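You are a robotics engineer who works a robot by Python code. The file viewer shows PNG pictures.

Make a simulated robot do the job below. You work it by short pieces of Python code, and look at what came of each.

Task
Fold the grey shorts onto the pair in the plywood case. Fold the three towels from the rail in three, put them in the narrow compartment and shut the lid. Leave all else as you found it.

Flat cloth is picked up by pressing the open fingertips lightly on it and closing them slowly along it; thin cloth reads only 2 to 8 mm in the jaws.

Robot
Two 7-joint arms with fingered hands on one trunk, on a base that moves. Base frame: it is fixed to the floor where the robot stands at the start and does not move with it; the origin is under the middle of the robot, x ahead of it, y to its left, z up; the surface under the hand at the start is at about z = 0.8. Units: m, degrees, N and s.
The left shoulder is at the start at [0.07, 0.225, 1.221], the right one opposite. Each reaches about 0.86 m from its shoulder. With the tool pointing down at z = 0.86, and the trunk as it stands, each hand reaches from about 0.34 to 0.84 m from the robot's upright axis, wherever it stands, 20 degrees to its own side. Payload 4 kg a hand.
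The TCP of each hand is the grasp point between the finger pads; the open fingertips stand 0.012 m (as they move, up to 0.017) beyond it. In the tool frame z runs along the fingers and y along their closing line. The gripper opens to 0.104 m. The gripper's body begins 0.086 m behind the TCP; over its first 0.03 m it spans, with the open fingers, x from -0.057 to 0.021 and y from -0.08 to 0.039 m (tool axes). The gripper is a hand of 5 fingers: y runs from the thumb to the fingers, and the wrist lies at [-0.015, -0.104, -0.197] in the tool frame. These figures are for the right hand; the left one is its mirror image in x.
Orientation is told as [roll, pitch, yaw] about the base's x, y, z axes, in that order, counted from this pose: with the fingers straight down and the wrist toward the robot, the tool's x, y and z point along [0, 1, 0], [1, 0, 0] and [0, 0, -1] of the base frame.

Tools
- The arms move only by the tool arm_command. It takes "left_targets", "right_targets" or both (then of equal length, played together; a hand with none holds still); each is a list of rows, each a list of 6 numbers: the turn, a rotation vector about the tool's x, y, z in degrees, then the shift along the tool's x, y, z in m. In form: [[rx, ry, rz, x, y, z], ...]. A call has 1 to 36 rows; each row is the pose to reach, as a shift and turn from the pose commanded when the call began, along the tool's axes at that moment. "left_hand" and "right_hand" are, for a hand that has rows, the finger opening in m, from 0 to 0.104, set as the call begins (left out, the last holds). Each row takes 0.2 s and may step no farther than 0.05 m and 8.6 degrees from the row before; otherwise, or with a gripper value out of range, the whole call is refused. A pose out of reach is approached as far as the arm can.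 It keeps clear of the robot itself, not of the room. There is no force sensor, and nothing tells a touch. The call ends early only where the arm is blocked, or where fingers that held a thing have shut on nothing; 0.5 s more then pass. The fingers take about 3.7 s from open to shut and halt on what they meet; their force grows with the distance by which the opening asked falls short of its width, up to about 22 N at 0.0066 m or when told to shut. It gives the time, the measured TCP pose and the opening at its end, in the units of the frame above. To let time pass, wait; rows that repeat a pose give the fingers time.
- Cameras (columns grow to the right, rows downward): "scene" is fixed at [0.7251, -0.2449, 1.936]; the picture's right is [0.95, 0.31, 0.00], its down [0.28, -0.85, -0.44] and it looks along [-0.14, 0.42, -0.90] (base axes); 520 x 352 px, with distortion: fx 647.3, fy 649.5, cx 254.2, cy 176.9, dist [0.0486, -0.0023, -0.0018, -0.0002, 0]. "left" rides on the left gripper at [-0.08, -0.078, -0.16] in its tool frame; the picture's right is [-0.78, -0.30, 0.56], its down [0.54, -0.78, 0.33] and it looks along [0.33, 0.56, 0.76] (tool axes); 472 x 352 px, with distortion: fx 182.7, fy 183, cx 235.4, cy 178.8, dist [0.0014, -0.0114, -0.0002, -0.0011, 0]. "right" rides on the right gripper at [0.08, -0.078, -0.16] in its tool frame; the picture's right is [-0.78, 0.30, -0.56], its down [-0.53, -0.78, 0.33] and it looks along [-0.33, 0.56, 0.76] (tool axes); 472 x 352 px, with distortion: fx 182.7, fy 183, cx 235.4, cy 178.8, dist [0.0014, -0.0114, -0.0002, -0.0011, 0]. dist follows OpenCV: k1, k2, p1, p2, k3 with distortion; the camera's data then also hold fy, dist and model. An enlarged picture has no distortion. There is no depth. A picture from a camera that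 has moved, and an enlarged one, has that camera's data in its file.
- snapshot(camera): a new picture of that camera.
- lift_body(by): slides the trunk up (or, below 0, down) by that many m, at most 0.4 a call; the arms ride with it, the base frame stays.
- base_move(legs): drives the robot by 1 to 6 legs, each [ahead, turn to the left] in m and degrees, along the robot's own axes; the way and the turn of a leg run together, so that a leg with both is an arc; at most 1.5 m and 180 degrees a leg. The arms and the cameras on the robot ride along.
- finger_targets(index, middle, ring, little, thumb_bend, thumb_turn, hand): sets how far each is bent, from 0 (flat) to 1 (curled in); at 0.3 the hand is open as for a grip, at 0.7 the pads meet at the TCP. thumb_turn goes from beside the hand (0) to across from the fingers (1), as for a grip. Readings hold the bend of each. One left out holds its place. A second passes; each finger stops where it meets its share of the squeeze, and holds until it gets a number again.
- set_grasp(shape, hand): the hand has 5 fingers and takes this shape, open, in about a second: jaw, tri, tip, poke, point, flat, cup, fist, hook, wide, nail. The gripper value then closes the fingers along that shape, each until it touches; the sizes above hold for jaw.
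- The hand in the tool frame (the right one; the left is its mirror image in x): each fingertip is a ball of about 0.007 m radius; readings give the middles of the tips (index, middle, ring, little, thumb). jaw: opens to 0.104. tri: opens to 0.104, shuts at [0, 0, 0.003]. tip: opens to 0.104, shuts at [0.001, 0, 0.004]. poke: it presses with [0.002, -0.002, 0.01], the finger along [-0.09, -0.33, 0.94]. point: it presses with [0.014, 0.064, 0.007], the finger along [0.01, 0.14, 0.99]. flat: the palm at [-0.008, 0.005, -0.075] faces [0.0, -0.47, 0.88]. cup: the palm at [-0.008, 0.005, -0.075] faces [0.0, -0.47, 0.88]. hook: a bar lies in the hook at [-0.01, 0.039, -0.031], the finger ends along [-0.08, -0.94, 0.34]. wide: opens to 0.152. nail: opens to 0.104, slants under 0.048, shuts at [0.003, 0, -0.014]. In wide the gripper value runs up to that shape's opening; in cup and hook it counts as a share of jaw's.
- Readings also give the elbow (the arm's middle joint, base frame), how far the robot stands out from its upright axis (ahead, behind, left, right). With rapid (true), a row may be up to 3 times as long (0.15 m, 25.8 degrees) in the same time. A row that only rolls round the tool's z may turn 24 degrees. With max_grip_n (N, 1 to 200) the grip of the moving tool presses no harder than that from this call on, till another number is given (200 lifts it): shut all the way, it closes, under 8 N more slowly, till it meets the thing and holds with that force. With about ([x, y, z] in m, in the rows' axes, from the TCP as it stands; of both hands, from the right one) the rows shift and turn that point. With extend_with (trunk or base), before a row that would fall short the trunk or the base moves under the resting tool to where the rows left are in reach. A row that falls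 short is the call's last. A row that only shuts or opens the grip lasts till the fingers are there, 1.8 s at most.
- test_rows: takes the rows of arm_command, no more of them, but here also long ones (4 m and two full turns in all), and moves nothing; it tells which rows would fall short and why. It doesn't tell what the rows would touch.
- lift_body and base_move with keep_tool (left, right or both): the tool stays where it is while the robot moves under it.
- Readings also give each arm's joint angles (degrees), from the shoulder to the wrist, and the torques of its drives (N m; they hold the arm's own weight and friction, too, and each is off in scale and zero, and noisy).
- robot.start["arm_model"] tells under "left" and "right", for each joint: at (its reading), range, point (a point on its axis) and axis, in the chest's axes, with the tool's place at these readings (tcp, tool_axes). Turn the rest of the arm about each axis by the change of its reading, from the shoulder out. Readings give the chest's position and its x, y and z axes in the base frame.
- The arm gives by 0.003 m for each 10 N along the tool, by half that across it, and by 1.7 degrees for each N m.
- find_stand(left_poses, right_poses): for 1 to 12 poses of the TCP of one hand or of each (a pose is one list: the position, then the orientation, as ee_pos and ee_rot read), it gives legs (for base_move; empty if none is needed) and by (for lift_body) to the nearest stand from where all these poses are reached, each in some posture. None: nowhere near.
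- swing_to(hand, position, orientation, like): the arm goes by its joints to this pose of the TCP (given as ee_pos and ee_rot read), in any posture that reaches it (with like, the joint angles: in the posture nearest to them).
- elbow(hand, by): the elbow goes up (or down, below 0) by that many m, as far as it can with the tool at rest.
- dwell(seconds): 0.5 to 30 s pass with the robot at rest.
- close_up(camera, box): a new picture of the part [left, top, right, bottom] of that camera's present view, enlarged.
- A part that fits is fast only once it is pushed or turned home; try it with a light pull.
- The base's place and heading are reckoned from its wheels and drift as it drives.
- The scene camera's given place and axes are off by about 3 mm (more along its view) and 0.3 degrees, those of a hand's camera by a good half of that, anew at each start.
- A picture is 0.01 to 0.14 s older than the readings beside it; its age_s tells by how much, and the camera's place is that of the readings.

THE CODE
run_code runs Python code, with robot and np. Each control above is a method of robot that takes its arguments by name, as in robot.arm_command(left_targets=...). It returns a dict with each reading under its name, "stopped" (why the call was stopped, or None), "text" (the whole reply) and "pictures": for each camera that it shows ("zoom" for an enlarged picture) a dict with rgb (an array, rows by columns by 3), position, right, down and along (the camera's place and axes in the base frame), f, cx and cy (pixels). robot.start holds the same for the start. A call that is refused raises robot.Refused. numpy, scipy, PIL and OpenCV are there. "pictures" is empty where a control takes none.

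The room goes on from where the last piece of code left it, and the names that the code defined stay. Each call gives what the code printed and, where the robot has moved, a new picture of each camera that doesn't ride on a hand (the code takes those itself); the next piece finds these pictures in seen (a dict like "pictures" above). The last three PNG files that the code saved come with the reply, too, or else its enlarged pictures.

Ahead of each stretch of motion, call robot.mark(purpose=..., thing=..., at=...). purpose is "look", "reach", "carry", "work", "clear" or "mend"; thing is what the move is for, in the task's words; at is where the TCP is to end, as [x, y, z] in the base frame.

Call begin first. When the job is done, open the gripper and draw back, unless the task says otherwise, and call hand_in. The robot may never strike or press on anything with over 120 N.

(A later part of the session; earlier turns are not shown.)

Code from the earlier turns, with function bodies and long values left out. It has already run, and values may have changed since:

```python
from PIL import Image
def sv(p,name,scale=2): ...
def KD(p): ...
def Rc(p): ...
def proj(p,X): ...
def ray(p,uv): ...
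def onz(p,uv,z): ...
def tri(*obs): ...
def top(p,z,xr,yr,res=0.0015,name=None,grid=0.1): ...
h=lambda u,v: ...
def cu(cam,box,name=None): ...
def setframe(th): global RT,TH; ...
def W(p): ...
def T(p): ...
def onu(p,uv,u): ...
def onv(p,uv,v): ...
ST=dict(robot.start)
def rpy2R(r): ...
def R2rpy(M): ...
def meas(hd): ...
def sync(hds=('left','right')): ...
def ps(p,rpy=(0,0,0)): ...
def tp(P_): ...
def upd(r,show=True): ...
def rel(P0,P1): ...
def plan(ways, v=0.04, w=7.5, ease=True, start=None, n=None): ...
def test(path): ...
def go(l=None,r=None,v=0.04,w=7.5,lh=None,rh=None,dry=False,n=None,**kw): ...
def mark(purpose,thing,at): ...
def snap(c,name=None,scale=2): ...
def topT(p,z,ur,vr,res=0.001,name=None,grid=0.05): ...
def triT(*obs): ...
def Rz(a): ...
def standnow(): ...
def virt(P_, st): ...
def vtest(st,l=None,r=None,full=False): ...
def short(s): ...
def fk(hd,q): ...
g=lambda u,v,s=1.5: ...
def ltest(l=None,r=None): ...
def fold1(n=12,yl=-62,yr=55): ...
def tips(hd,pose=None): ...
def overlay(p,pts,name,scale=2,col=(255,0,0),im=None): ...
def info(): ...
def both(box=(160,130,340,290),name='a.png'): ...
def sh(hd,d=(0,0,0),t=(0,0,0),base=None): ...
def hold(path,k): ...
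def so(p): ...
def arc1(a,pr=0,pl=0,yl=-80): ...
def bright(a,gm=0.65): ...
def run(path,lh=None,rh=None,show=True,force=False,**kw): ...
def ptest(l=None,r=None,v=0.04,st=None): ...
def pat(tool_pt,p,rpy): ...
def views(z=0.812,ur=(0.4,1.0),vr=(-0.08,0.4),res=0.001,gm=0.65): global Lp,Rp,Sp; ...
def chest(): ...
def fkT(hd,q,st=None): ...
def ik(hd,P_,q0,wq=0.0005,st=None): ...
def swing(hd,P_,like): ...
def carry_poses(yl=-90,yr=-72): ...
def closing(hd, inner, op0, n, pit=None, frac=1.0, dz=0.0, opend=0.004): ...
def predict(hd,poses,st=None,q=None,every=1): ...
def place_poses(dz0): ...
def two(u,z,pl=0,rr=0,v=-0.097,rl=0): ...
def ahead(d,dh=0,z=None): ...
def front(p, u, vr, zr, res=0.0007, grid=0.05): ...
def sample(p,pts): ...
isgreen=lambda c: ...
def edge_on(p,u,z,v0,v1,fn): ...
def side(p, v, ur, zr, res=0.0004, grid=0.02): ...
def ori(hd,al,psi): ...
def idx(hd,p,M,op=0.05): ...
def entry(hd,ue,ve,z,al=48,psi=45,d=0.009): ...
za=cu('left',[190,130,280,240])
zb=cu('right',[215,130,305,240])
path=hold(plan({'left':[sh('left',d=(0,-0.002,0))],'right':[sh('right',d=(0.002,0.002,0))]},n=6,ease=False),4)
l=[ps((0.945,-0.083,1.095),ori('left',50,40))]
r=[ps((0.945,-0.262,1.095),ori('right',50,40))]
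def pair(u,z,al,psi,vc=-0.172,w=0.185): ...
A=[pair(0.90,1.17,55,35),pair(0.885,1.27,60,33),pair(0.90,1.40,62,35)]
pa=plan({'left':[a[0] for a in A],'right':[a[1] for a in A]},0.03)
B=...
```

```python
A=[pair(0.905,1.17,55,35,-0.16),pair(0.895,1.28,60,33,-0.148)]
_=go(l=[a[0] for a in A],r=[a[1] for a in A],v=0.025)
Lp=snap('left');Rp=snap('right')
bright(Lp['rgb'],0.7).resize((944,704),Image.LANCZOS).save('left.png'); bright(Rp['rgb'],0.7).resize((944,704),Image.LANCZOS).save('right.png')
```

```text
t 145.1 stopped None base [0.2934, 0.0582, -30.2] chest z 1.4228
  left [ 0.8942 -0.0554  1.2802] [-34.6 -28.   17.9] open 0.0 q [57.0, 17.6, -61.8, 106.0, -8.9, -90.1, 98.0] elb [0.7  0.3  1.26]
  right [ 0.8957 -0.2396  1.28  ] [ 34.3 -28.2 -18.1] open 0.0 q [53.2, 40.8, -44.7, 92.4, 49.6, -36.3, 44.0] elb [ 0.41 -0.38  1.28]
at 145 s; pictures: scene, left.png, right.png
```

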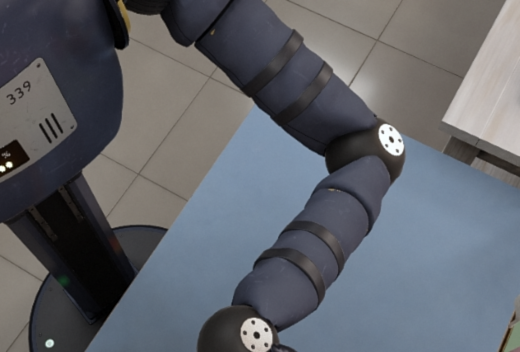

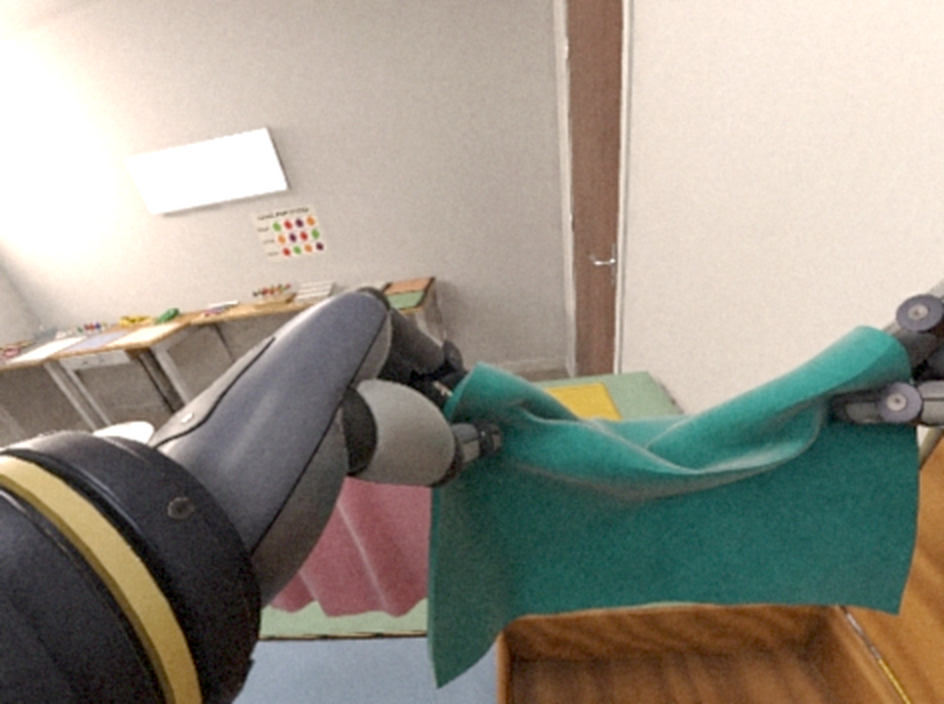

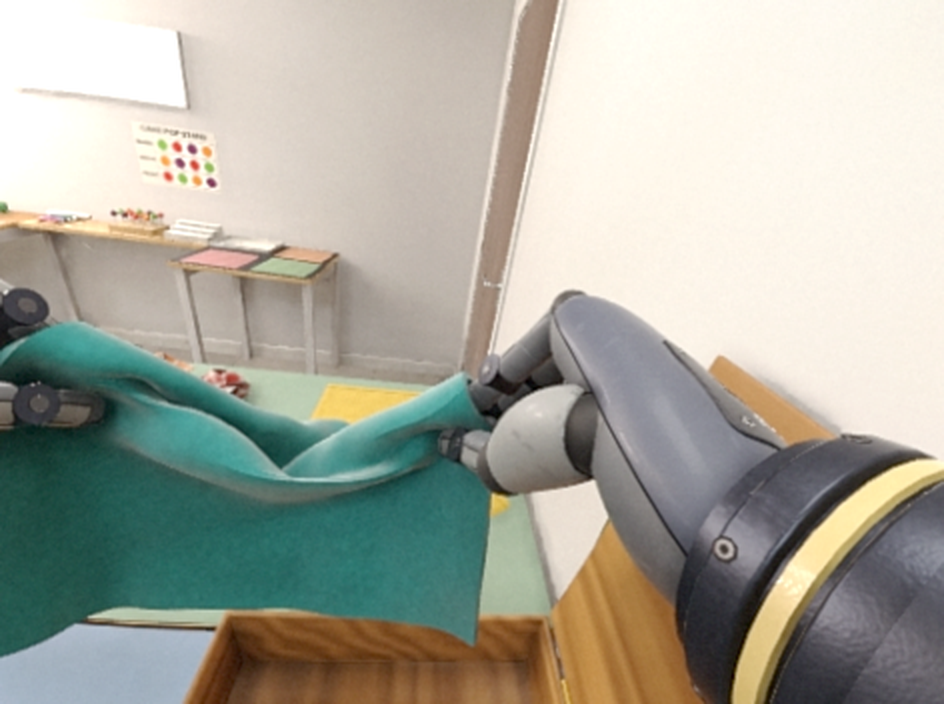

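```python
A=[pair(0.90,1.36,60,30,-0.148,0.196),pair(0.905,1.44,60,25,-0.148,0.198),pair(0.86,1.46,60,20,-0.15,0.198)]
predict('right',[a[1] for a in A])
_=go(l=[a[0] for a in A],r=[a[1] for a in A],v=0.022)
def hv(gm=0.7):
    global Lp,Rp
    Lp=snap('left');Rp=snap('right')
    bright(Lp['rgb'],gm).resize((944,704),Image.LANCZOS).save('left.png'); bright(Rp['rgb'],gm).resize((944,704),Image.LANCZOS).save('right.png')
hv()
```

```text
r [ 0.9  -0.25  1.36] elb [ 0.44 -0.38  1.32] wr [ 0.71 -0.32  1.46] [ 64.  40. -44.  89.  60. -47.  39.] e0.000
   r [ 0.9  -0.25  1.44] elb [ 0.47 -0.37  1.38] wr [ 0.73 -0.33  1.55] [ 77.  35. -43.  80.  69. -59.  33.] e0.000
   r [ 0.86 -0.25  1.46] elb [ 0.46 -0.39  1.39] wr [ 0.69 -0.34  1.58] [ 79.  39. -42.  84.  75. -68.  34.] e0.000
t 149.8 stopped None base [0.2934, 0.0582, -30.2] chest z 1.4234
  left [ 0.859  -0.0503  1.4611] [-31.5 -17.3  10.2] open 0.0 q [79.5, 13.1, -47.1, 104.8, 22.5, -106.6, 85.7] elb [0.74 0.27 1.38]
  right [ 0.8614 -0.2481  1.4603] [ 31.4 -17.3 -10.5] open 0.0 q [79.6, 39.5, -42.3, 84.2, 74.9, -67.4, 34.1] elb [ 0.46 -0.39  1.39]
at 150 s; pictures: scene, left.png, right.png
```

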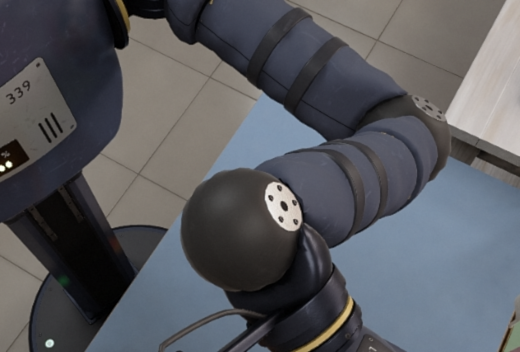

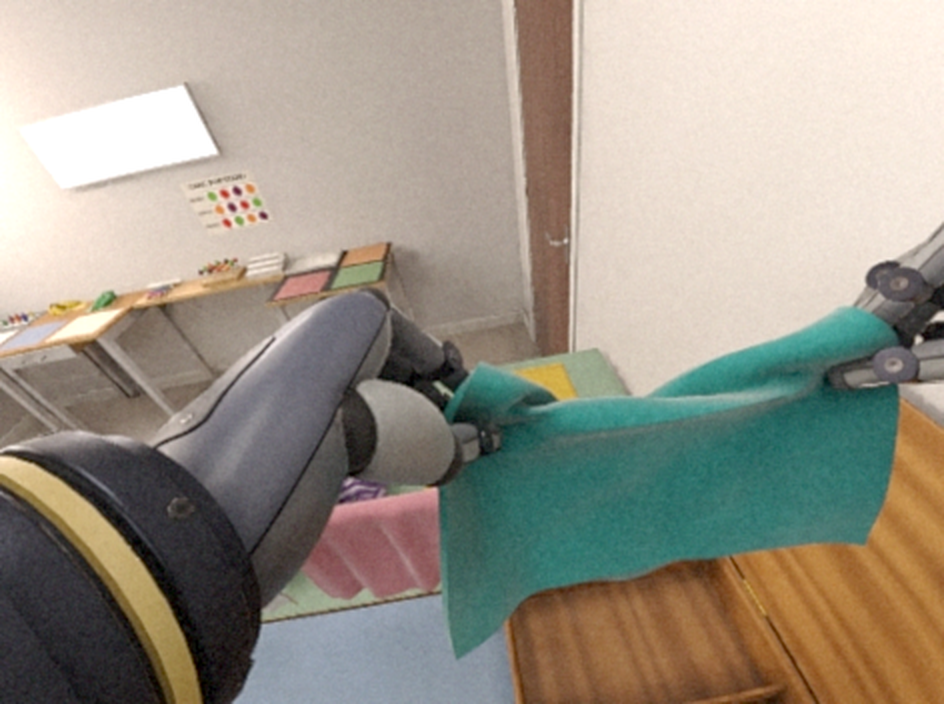

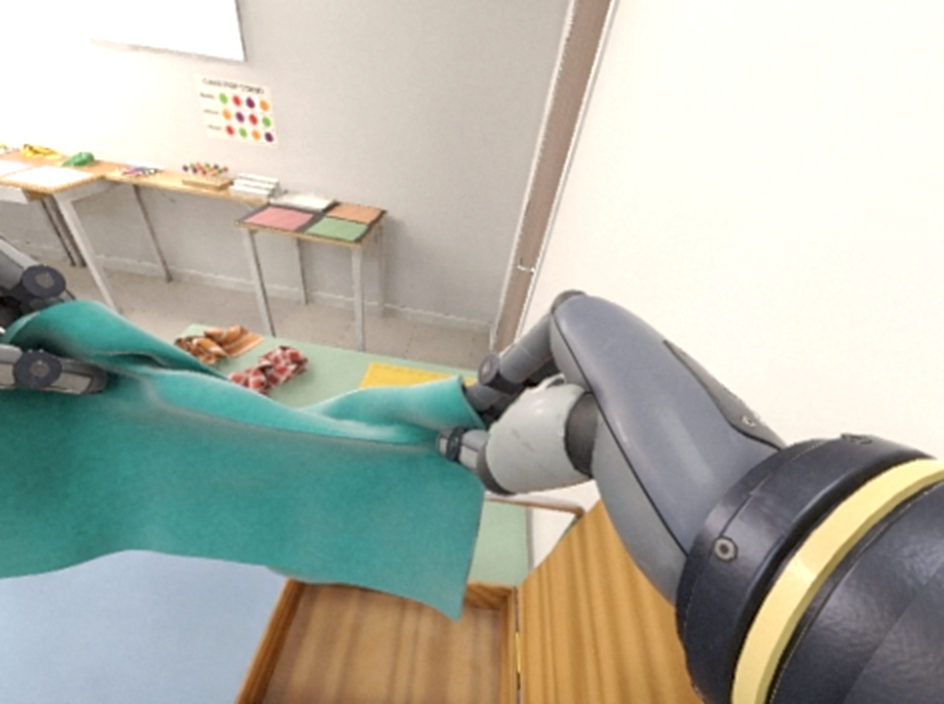

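```python
CO=np.array([0.013,0.014,0.0])   # case offset in the present frame, from the start's measures
def boxd(p,lo,hi): 
    d=np.maximum(np.maximum(np.array(lo)-p,p-np.array(hi)),0); return np.linalg.norm(d,axis=-1)
LIDANG=95.0
def obst(p):
    p=np.atleast_2d(p)-CO; o={}
    o['left wall']=boxd(p,(0.456,-0.042,0.8),(0.982,-0.033,0.907)); o['right wall']=boxd(p,(0.456,-0.427,0.8),(0.982,-0.418,0.907))
    o['near wall']=boxd(p,(0.456,-0.427,0.8),(0.465,-0.033,0.907)); o['far wall']=boxd(p,(0.973,-0.427,0.8),(0.982,-0.033,0.907))
    o['divider']=boxd(p,(0.779,-0.427,0.8),(0.786,-0.033,0.885))
    if LIDANG is not None:
        a=np.radians(LIDANG); q=p-[0,-0.427,0.907]; s=q[:,1]*np.cos(a)+q[:,2]*np.sin(a); n=-q[:,1]*np.sin(a)+q[:,2]*np.cos(a)
        o['lid']=boxd(np.c_[p[:,0],s,n],(0.456,0,0),(0.982,0.394,0.01))
    o['rail']=boxd(p,(0.993,-0.44,1.174),(0.993,0.62,1.174))-0.009
    o['post']=boxd(p,(0.995,0.618,0.8),(0.995,0.618,1.174))-0.009
    o['table']=boxd(p,(0.394,-0.45,0.77),(1.6,0.627,0.8))
    return o
def spheres(hd,op):
    S=[]; ty=op/2+0.007
    for x,dz in ((0.006,0.004),(-0.011,0.004),(-0.028,0),(-0.043,-0.012)):
        S+=[(x,ty,dz,0.007),(x,ty+0.017-op*0.12,dz-0.02,0.009),(x,0.034+op/5,-0.04+min(dz,0)/2,0.01),(x,0.025,-0.08,0.014)]
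    S+=[(0,-ty,0.003,0.007),(0,-ty-0.018+op*0.12,-0.018,0.01),(0,-0.043-op/10,-0.04,0.015),(-0.005,-0.046,-0.068,0.021),(-0.018,-0.02,-0.105,0.04),(-0.016,-0.06,-0.145,0.04),(-0.015,-0.104,-0.197,0.042),(0.08,-0.078,-0.165,0.026)]
    S=np.array(S)
    if hd=='left': S[:,0]*=-1
    return S
def clear(path,op=0.0,st=None,skip=()):
    for hd,x in path.items():
        q=np.array(ST[hd+'_joint angles']); S=spheres(hd,op); best={}; emax=0; j6=[]
        for i,P_ in enumerate(x):
            q,e=ik(hd,P_,q,st=st); emax=max(emax,e); j6.append(q[5]); p,M,pts=fkT(hd,q,st)
            c=T(P_[0])+S[:,:3]@(RT.T@P_[1]).T; rr=S[:,3]
            t=np.linspace(0,1,8)[:,None]; arm=np.r_[pts[1]+(pts[3]-pts[1])*t,pts[3]+(pts[5]-pts[3])*t]; ra=np.r_[np.full(8,0.055),np.linspace(0.052,0.04,8)]
            for nm,(cc,r_) in (('hand',(c,rr)),('arm',(arm,ra))):
                for k,d in obst(cc).items():
                    if k in skip: continue
                    m=(d-r_).min()
                    if m<best.get((nm,k),(9,))[0]: best[(nm,k)]=(round(float(m),3),i,int((d-r_).argmin()))
        print(hd,len(x),'rows; ik err %.3f; j6 %.0f..%.0f;'%(emax,min(j6),max(j6)),'elbow end',pts[3].round(2),{' '.join(k):v for k,v in best.items() if v[0]<0.03})
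def P2(A,v=0.03): return plan({'left':[a[0] for a in A],'right':[a[1] for a in A]},v)
VC=-0.212; Wd=0.198
B=[pair(0.80,1.22,72,20,VC,Wd),pair(0.775,1.125,78,20,VC,Wd),pair(0.85,1.055,80,22,VC,Wd),pair(0.95,0.95,80,25,VC,Wd),pair(0.88,0.915,82,15,VC,Wd),pair(0.835,0.88,84,5,VC,Wd)]
for z in (1.42,1.3): 
    print(z); clear(P2(B),st=ahead(0,0,z))
```

```text
1.42
left 26 rows; ik err 0.000; j6 -106..-51; elbow end [0.62 0.19 1.2 ] {'hand divider': (0.004, 25, 17)}
right 26 rows; ik err 0.238; j6 -67..-16; elbow end [ 0.52 -0.24  1.24] {'hand divider': (0.004, 25, 17), 'arm lid': (0.007, 9, 11)}
1.3
left 26 rows; ik err 0.000; j6 -112..-69; elbow end [0.67 0.23 1.11] {'hand divider': (0.004, 25, 17)}
right 26 rows; ik err 0.001; j6 -77..-22; elbow end [ 0.41 -0.36  1.12] {'hand divider': (0.004, 25, 17), 'arm lid': (-0.009, 7, 10)}
at 150 s; pictures: none, as the robot has not moved
```

```python
mark('carry','green towel',(0.775,-0.31,1.125))
_=upd(robot.elbow(hand='right',by=-0.09)); 
_=upd(robot.lift_body(by=-0.11)); sync()
clear(P2(B)); print(ptest([a[0] for a in B],[a[1] for a in B],0.03))
hv()
```

```text
t 151.9 stopped None base [0.2934, 0.0582, -30.2] chest z 1.423
  left [ 0.8589 -0.05    1.461 ] [-31.5 -17.3  10.2] open 0.0 q [79.6, 13.1, -47.1, 104.7, 22.5, -106.6, 85.7] elb [0.74 0.27 1.38]
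  right [ 0.8604 -0.2475  1.4608] [ 31.2 -17.  -10.4] open 0.0 q [68.4, 18.0, -8.2, 84.1, 50.1, -90.4, 22.5] elb [ 0.53 -0.31  1.33]
t 153.9 stopped None base [0.2934, 0.0582, -30.2] chest z 1.3121
  left [ 0.8579 -0.0502  1.3521] [-31.5 -17.3  10.2] open 0.0 q [79.9, 13.1, -47.1, 104.7, 22.7, -106.7, 85.7] elb [0.74 0.27 1.27]
  right [ 0.8604 -0.2478  1.3513] [ 31.2 -17.  -10.4] open 0.0 q [68.6, 17.9, -8.3, 83.8, 50.1, -90.3, 22.4] elb [ 0.53 -0.3   1.22]
left 23 rows; ik err 0.000; j6 -111..-68; elbow end [0.66 0.22 1.12] {'hand divider': (0.004, 22, 17)}
right 23 rows; ik err 0.000; j6 -90..-37; elbow end [ 0.41 -0.27  1.05] {'hand divider': (0.004, 22, 17)}
OK
at 155 s; pictures: scene, left.png, right.png
```

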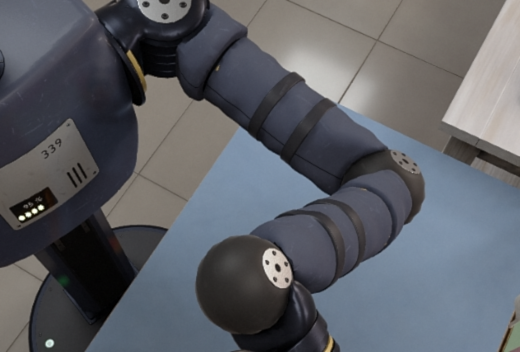

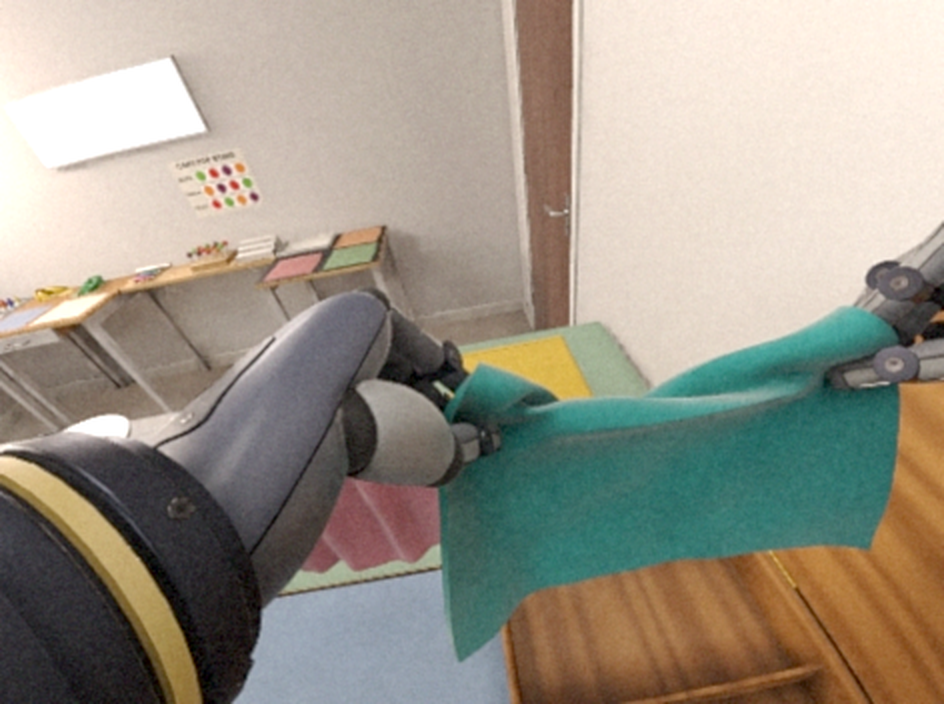

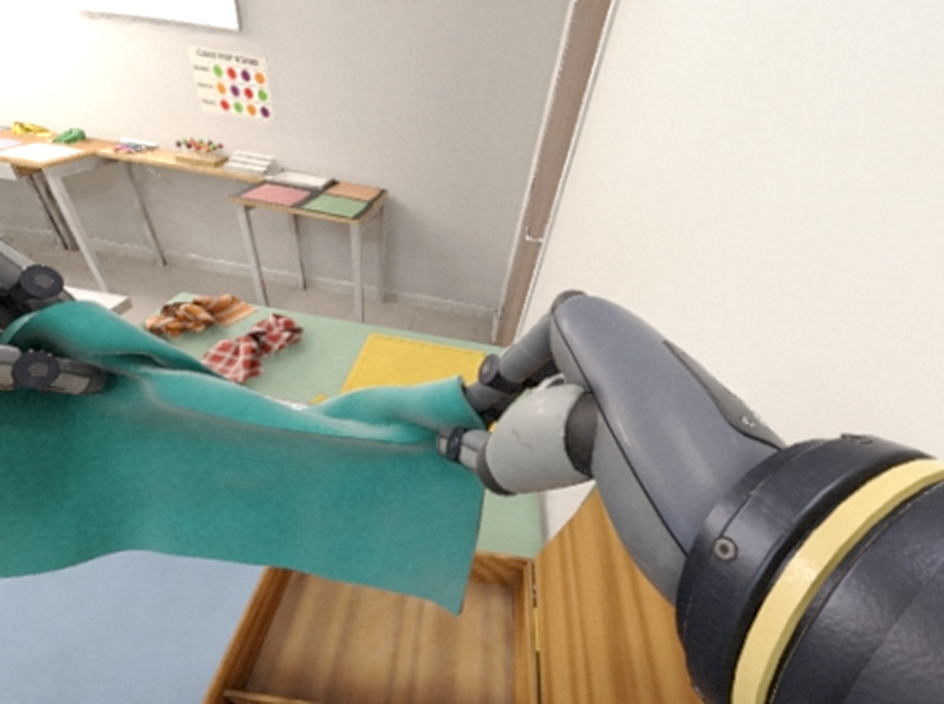

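```python
rail=W(np.c_[np.full(12,1.006),np.linspace(0.05,-0.42,12),np.full(12,1.174)])
exp=W(np.c_[np.full(6,0.89),np.linspace(-0.03,-0.27,6),np.full(6,1.04)])
for hd,bx,nm in (('right',[0,150,290,352],'a.png'),('left',[190,140,472,352],'b.png')):
    z=cu(hd,bx); z2=dict(z); z2['rgb']=np.array(bright(z['rgb'],0.7)); im=overlay(z2,rail,None); overlay(z2,exp,nm,col=(255,255,0),im=im)
print(T(Rp['position']),T(Lp['position']),triT((Lp,h(872,547)),(Rp,h(460,613))))
```

```text
[ 0.7331 -0.2393  1.4986] [ 0.7301 -0.0572  1.4981] (array([ 0.807 , -0.2664,  1.2443]), [array([-0.7, -1.1]), array([-0.2,  1.3])])
at 155 s; pictures: a.png, b.png
```

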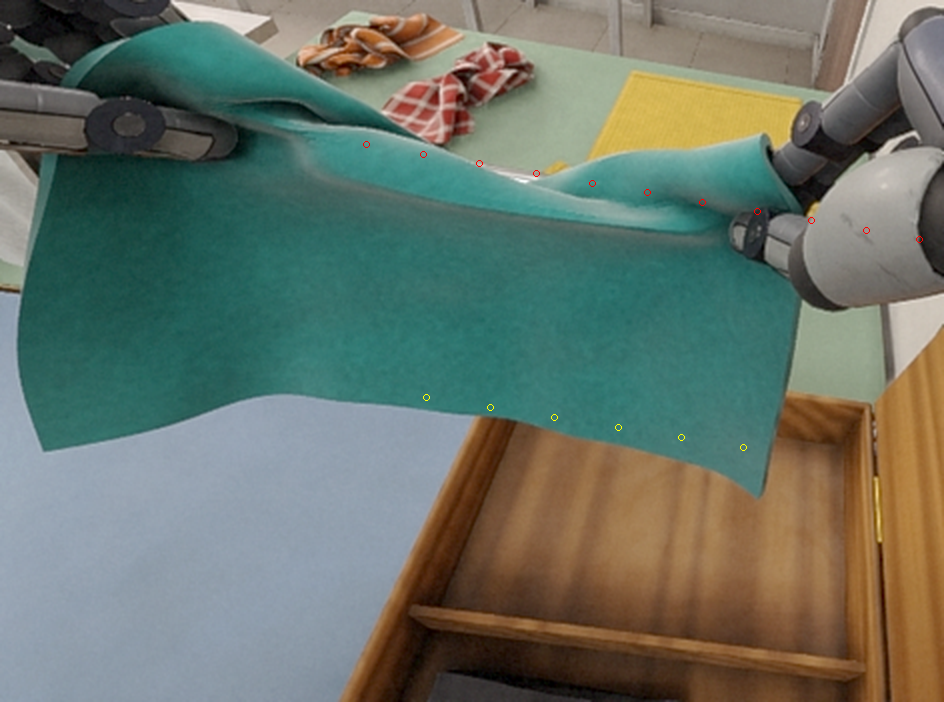

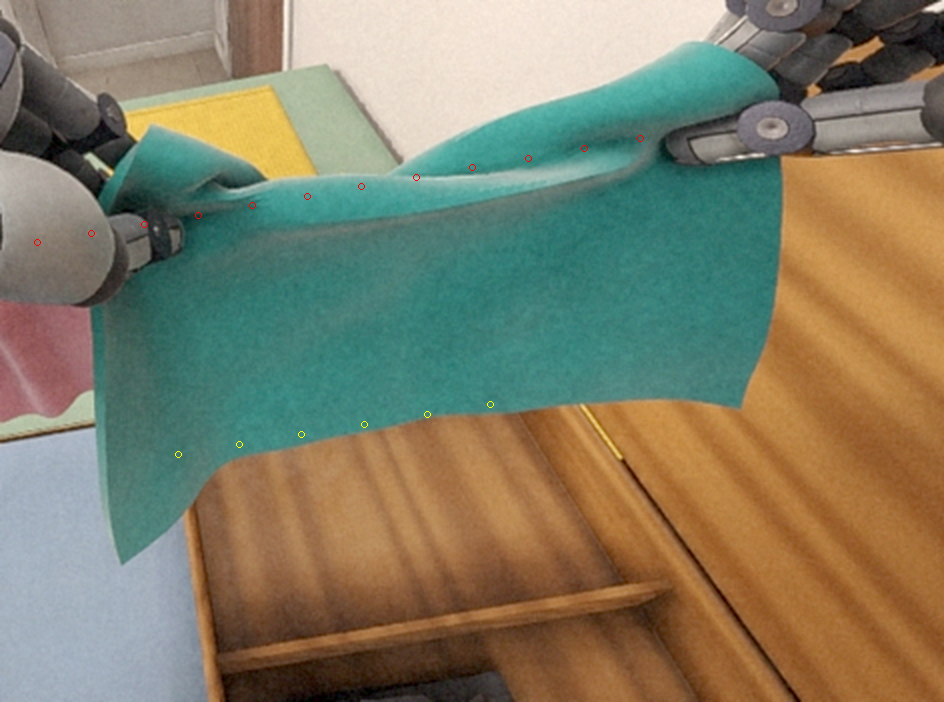

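```python
VC=-0.205
B=[pair(0.815,1.27,64,38,-0.19,Wd),pair(0.795,1.19,66,46,VC,Wd)]
C=[pair(0.785,1.125,66,46,VC,Wd),pair(0.86,1.05,68,48,VC,Wd),pair(0.95,0.95,70,50,VC,Wd),pair(0.885,0.92,76,30,VC,Wd),pair(0.838,0.885,84,5,VC,Wd)]
clear(P2(B+C)); print(ptest([a[0] for a in B+C],[a[1] for a in B+C],0.03))
```

```text
left 24 rows; ik err 0.000; j6 -115..-76; elbow end [0.68 0.23 1.13] {'hand left wall': (0.024, 23, 13), 'hand divider': (0.01, 23, 17)}
right 24 rows; ik err 0.001; j6 -88..-24; elbow end [ 0.42 -0.25  1.05] {'hand divider': (0.01, 23, 17)}
OK
at 155 s; pictures: scene
```

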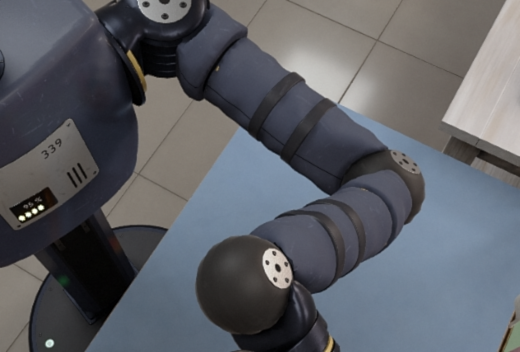

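```python
B[-1]=pair(0.80,1.205,66,46,VC,Wd)
_=go(l=[a[0] for a in B],r=[a[1] for a in B],v=0.022)
hv()
```

```text
t 158.3 stopped None base [0.2934, 0.0582, -30.2] chest z 1.3124
  left [ 0.8012 -0.1064  1.2039] [-32.9 -40.8  22.9] open 0.0 q [70.8, 3.8, -83.1, 105.5, -14.7, -114.9, 106.2] elb [0.71 0.21 1.21]
  right [ 0.8021 -0.3035  1.2033] [ 32.8 -40.7 -22.8] open 0.0 q [24.6, 20.4, 6.5, 111.7, 45.5, -56.3, 9.3] elb [ 0.37 -0.27  1.04]
at 159 s; pictures: scene, left.png, right.png
```

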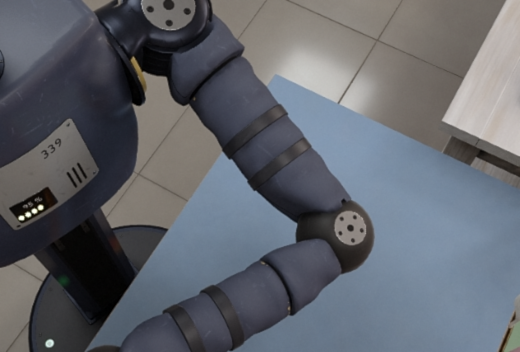

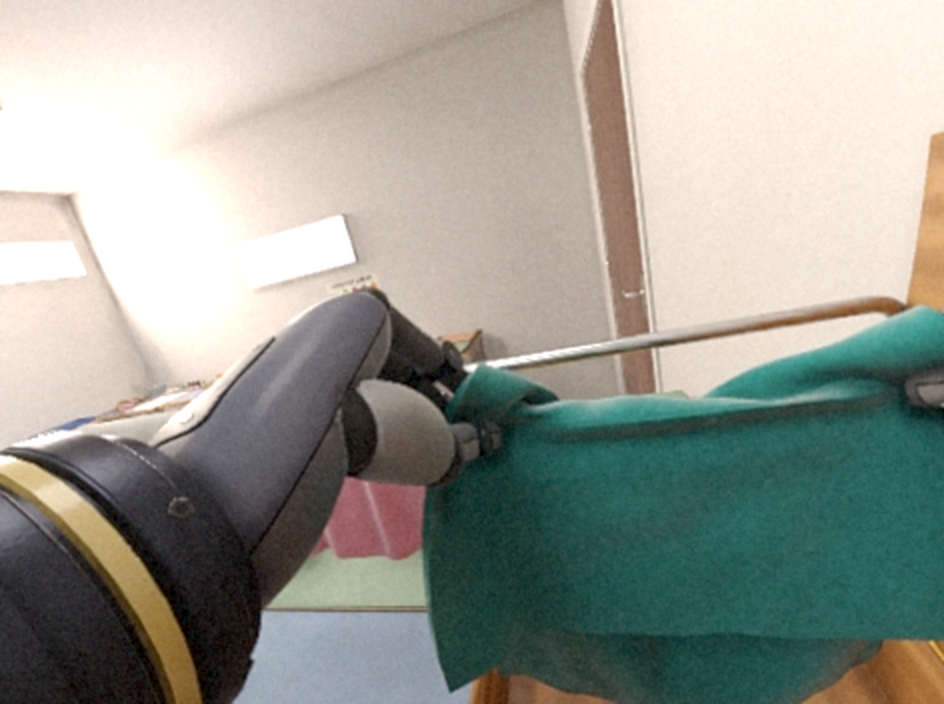

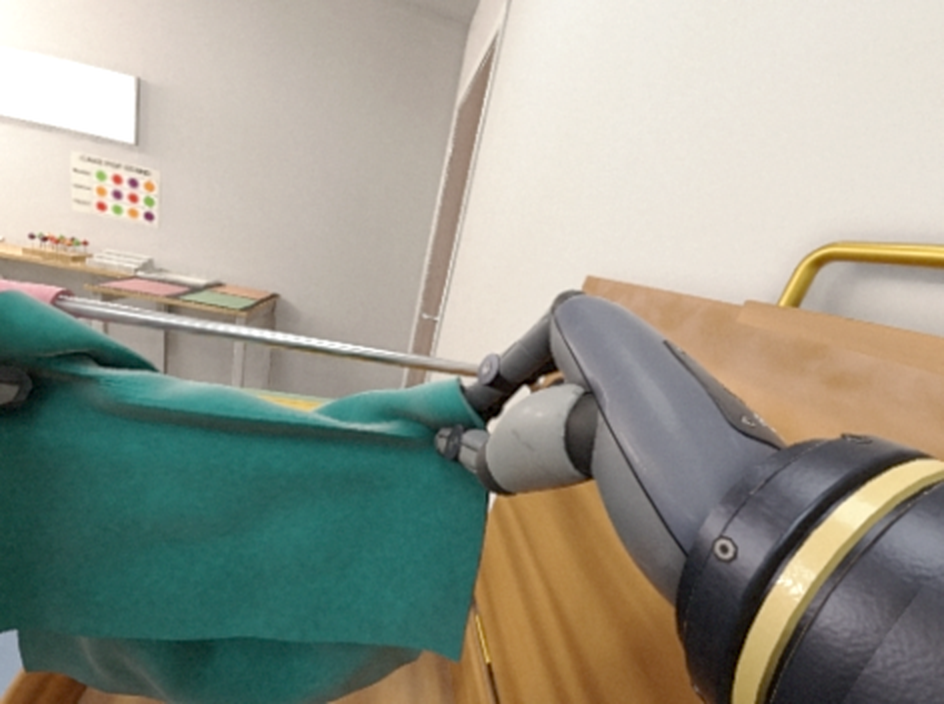

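```python
za=cu('left',[220,290,472,352]); zb=cu('right',[0,290,250,352])
Image.fromarray(np.vstack([np.array(bright(z['rgb'],0.55).resize((944,702),Image.LANCZOS))[130:520] for z in (za,zb)])).save('a.png')
print('L corner',triT((Lp,h(497,672)),(Rp,h(22,668)))); print('R corner',triT((Lp,h(882,643)),(Rp,h(418,652))))
print('A R corner',triT((Lp,h(944,638)),(Rp,h(458,658)))[0], onv(Rp,[h(458,658)],-0.33), onv(Lp,[h(449,691)],-0.08))
for z in (0.88,0.9): print(z,T(onz(Lp,[h(497,672),h(600,695),h(640,703),h(800,703),h(850,670),h(882,643)],z)).round(3)[:,:2].tolist(),T(onz(Rp,[h(22,668),h(80,680),h(150,703),h(340,703),h(390,675),h(418,652)],z)).round(3)[:,:2].tolist())
```

```text
L corner (array([ 0.8359, -0.06  ,  0.9684]), [array([ 0. , -1.3]), array([-0.6,  1.4])])
R corner (array([ 0.8315, -0.3199,  1.0007]), [array([1.1, 2.2]), array([-0. , -2.1])])
A R corner [ 0.8161 -0.3446  1.0181] [[ 0.7834 -0.33    1.0603]] [[ 0.7382 -0.08    1.1055]]
0.88 [[0.89, -0.034], [0.874, -0.135], [0.869, -0.169], [0.872, -0.297], [0.897, -0.35], [0.92, -0.39]] [[0.895, -0.006], [0.889, -0.056], [0.872, -0.119], [0.868, -0.273], [0.89, -0.318], [0.911, -0.348]]
0.9 [[0.877, -0.04], [0.862, -0.136], [0.858, -0.168], [0.86, -0.29], [0.884, -0.34], [0.906, -0.378]] [[0.882, -0.018], [0.876, -0.066], [0.86, -0.125], [0.856, -0.272], [0.877, -0.315], [0.897, -0.343]]
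at 159 s; pictures: a.png
```

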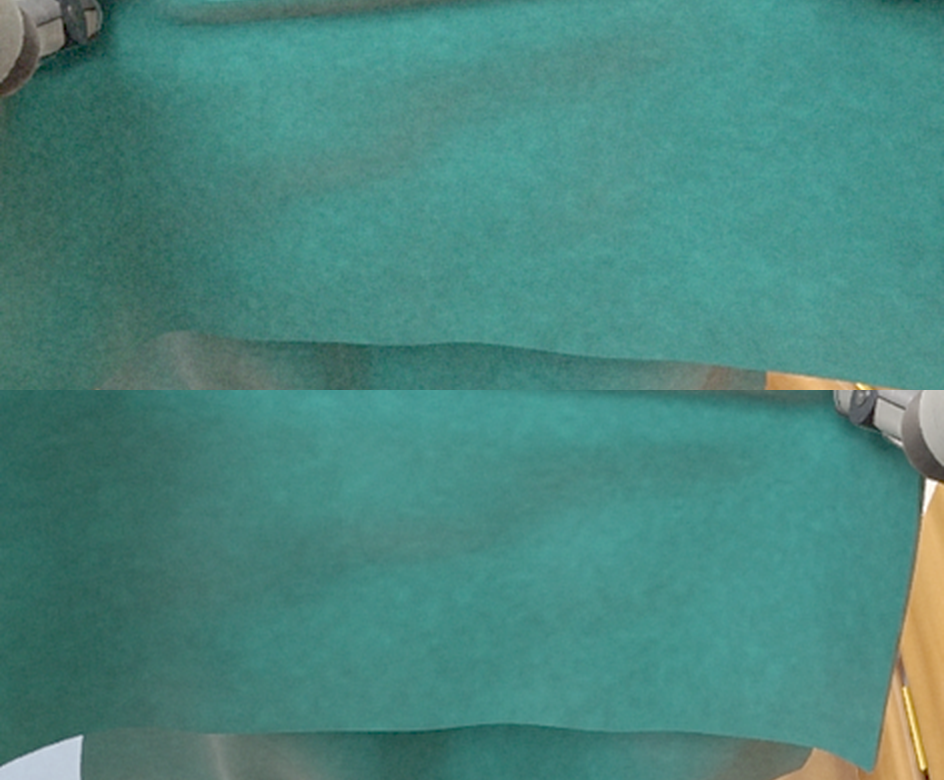

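```python
C1=[pair(0.785,1.12,66,46,VC,Wd),pair(0.778,1.075,66,46,VC,Wd),pair(0.81,1.04,67,48,VC,Wd),pair(0.875,0.998,68,52,VC,Wd),pair(0.945,0.972,70,56,VC,Wd)]
C2=[pair(0.928,0.928,72,50,VC,Wd),pair(0.88,0.905,78,28,VC,Wd),pair(0.84,0.882,84,5,VC,Wd)]
clear(P2(C1+C2,0.02)); print(ptest([a[0] for a in C1+C2],[a[1] for a in C1+C2],0.03))
```

```text
left 27 rows; ik err 0.000; j6 -115..-75; elbow end [0.68 0.23 1.13] {'hand left wall': (0.023, 26, 13), 'hand divider': (0.009, 26, 17)}
right 27 rows; ik err 0.001; j6 -58..-21; elbow end [ 0.42 -0.25  1.05] {'hand divider': (0.009, 26, 17)}
OK
at 159 s; pictures: scene
```

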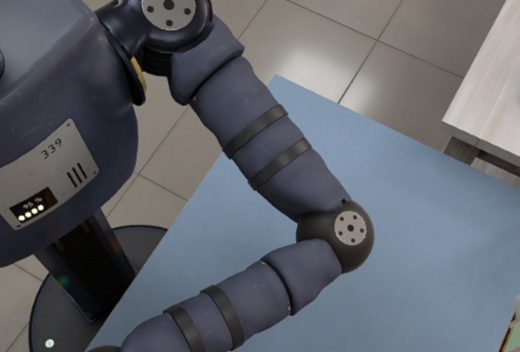

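```python
mark('work','green towel',(0.945,-0.304,0.972))
_=go(l=[a[0] for a in C1],r=[a[1] for a in C1],v=0.02)
hv(0.55)
```

```text
t 163.5 stopped None base [0.2934, 0.0582, -30.2] chest z 1.3135
  left [ 0.9464 -0.1068  0.9713] [-33.2 -51.1  26.9] open 0.0 q [51.6, -3.7, -88.5, 49.1, -40.0, -79.7, 132.2] elb [0.64 0.19 1.11]
  right [ 0.9477 -0.3025  0.9703] [ 33.3 -51.2 -26.8] open 0.0 q [32.9, 1.2, 10.4, 50.0, 105.9, -28.1, -91.5] elb [ 0.45 -0.19  1.05]
at 164 s; pictures: scene, left.png, right.png
```

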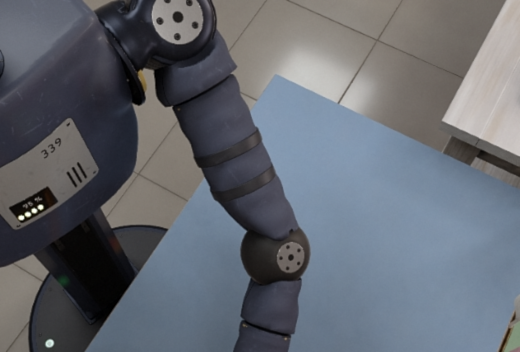

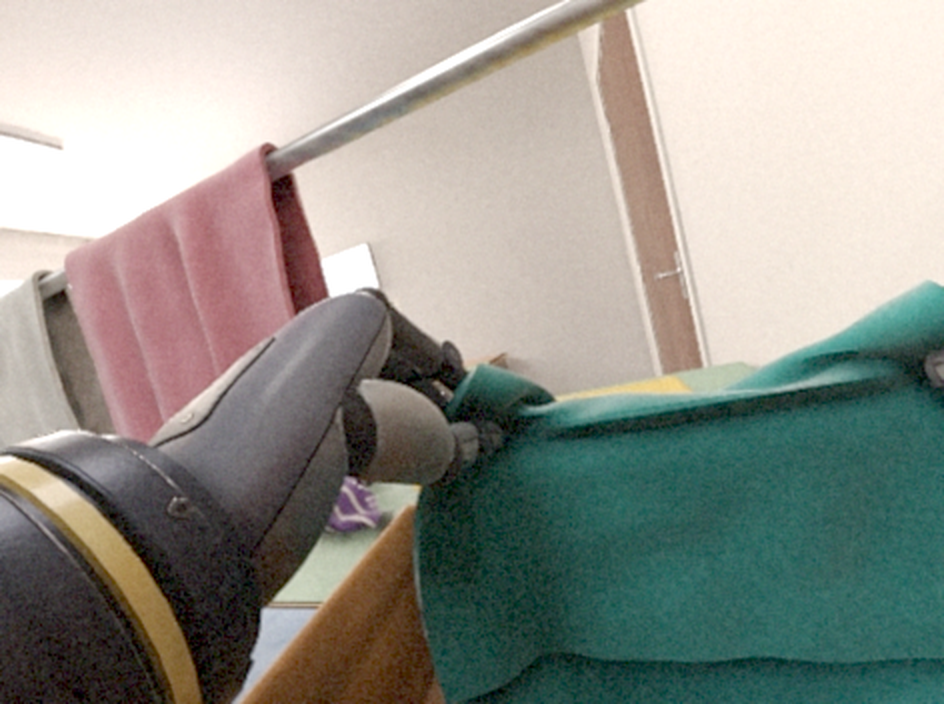

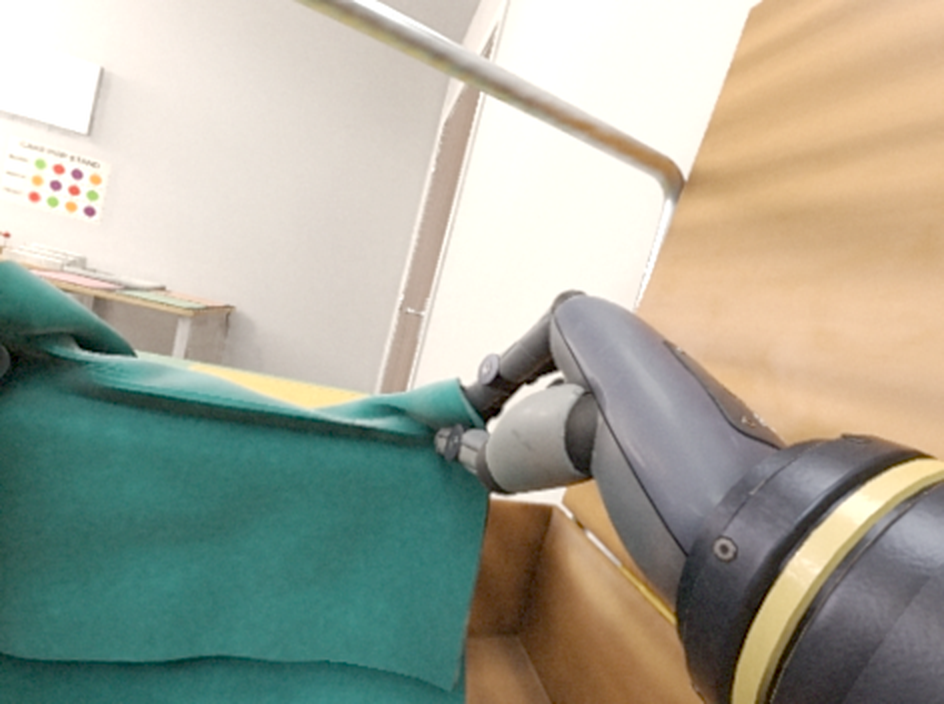

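```python
for z in (0.82,0.84): print(z,T(onz(Lp,[h(455,702),h(550,652),h(720,660),h(900,657)],z)).round(3)[:,:2].tolist(),T(onz(Rp,[h(10,657),h(250,657),h(400,675),h(455,690)],z)).round(3)[:,:2].tolist())
_=go(l=[a[0] for a in C2[:2]],r=[a[1] for a in C2[:2]],v=0.015)
hv(0.55)
```

```text
0.82 [[0.93, -0.055], [0.964, -0.106], [0.962, -0.198], [0.961, -0.277]] [[0.961, -0.12], [0.965, -0.224], [0.951, -0.305], [0.94, -0.336]]
0.84 [[0.914, -0.067], [0.945, -0.113], [0.943, -0.195], [0.942, -0.267]] [[0.942, -0.132], [0.946, -0.226], [0.933, -0.299], [0.923, -0.326]]
t 166.6 stopped None base [0.2934, 0.0582, -30.2] chest z 1.3127
  left [ 0.8807 -0.1073  0.9036] [-13.5 -27.2   6.2] open 0.0 q [49.3, 3.5, -83.5, 67.9, -16.8, -75.0, 109.4] elb [0.65 0.23 1.1 ]
  right [ 0.8825 -0.3013  0.9031] [ 13.6 -27.4  -6.3] open 0.0 q [28.6, 19.5, -17.0, 64.5, 60.1, -28.7, -26.0] elb [ 0.4  -0.27  1.05]
  off right [ 0.0025  0.0027 -0.0019]
at 167 s; pictures: scene, left.png, right.png
```

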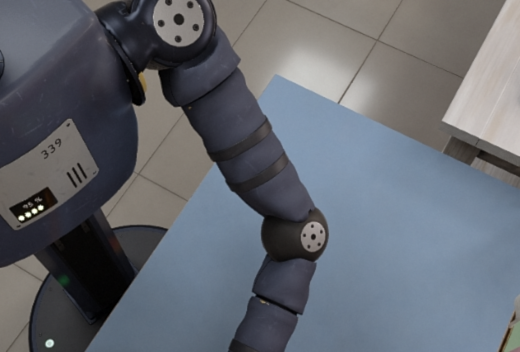

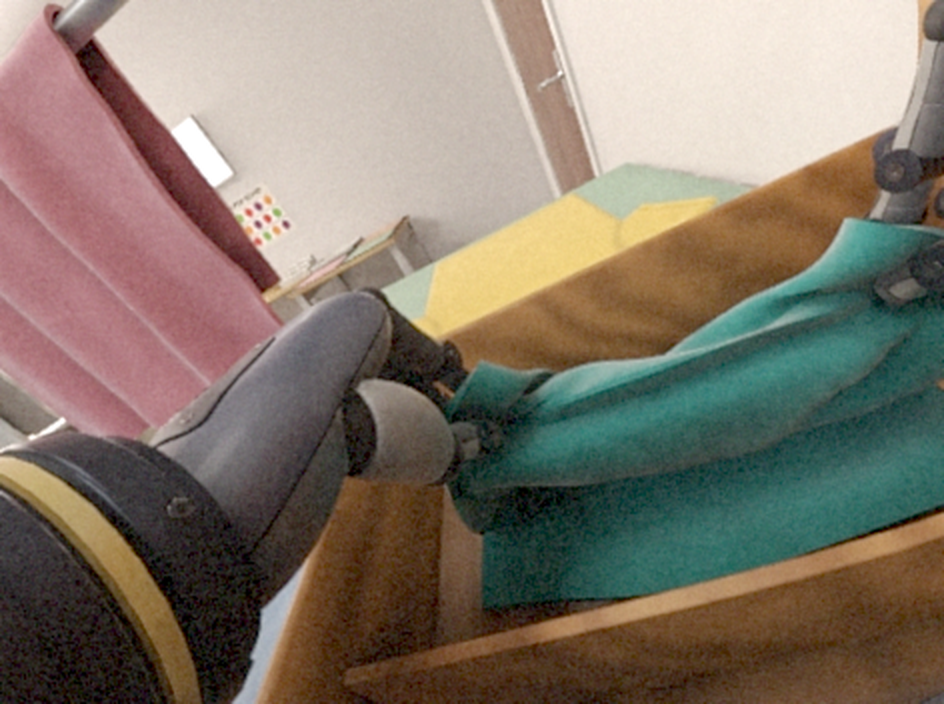

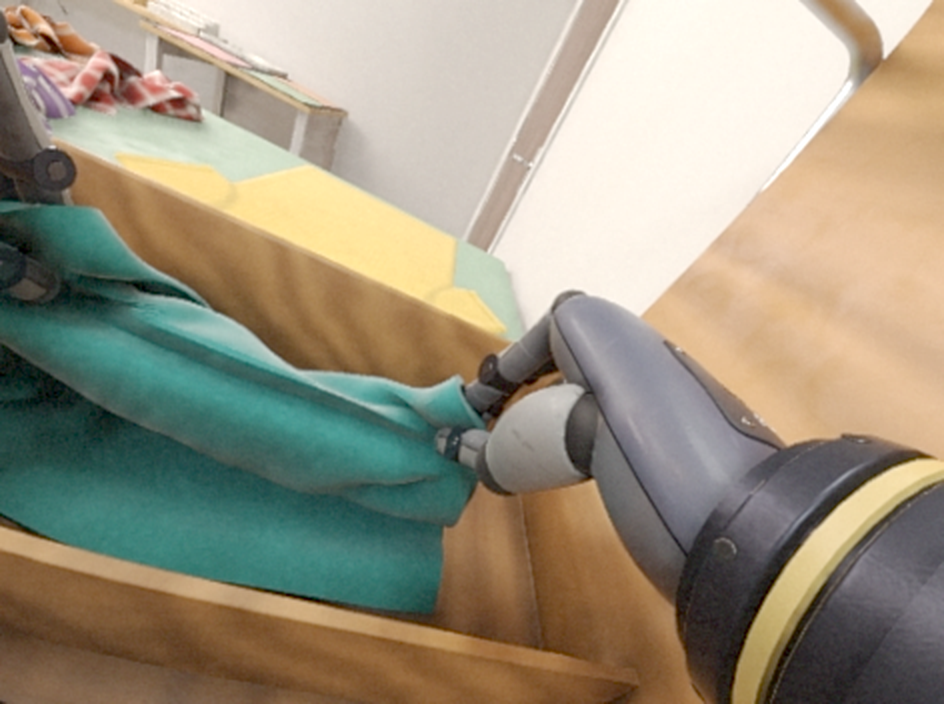

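```python
print(T(onz(Lp,[h(484,609),h(484,535)],0.81)).round(3),T(onz(Rp,[h(433,613),h(443,527)],0.81)).round(3))
_=go(l=[C2[2][0]],r=[C2[2][1]],v=0.012)
hv(0.55); a,b=both((170,150,330,310),'top.png'); bright(Image.open('top.png'),0.55).save('top.png')
```

```text
[[ 0.839 -0.063  0.81 ]
 [ 0.885 -0.064  0.81 ]] [[ 0.836 -0.33   0.81 ]
 [ 0.889 -0.332  0.81 ]]
t 168.2 stopped None base [0.2934, 0.0582, -30.2] chest z 1.3134
  left [ 0.8405 -0.1081  0.881 ] [-6.2 -4.9  0.3] open 0.0 q [50.9, 3.5, -77.1, 69.3, 8.3, -75.4, 91.2] elb [0.66 0.23 1.11]
  right [ 0.8427 -0.3017  0.8799] [ 6.3 -5.3 -0.5] open 0.0 q [33.9, 21.4, -22.6, 66.0, 42.4, -51.8, -9.7] elb [ 0.41 -0.28  1.07]
  off right [ 0.0027  0.0023 -0.0021]
at 168 s; pictures: scene, left.png, right.png, top.png
```

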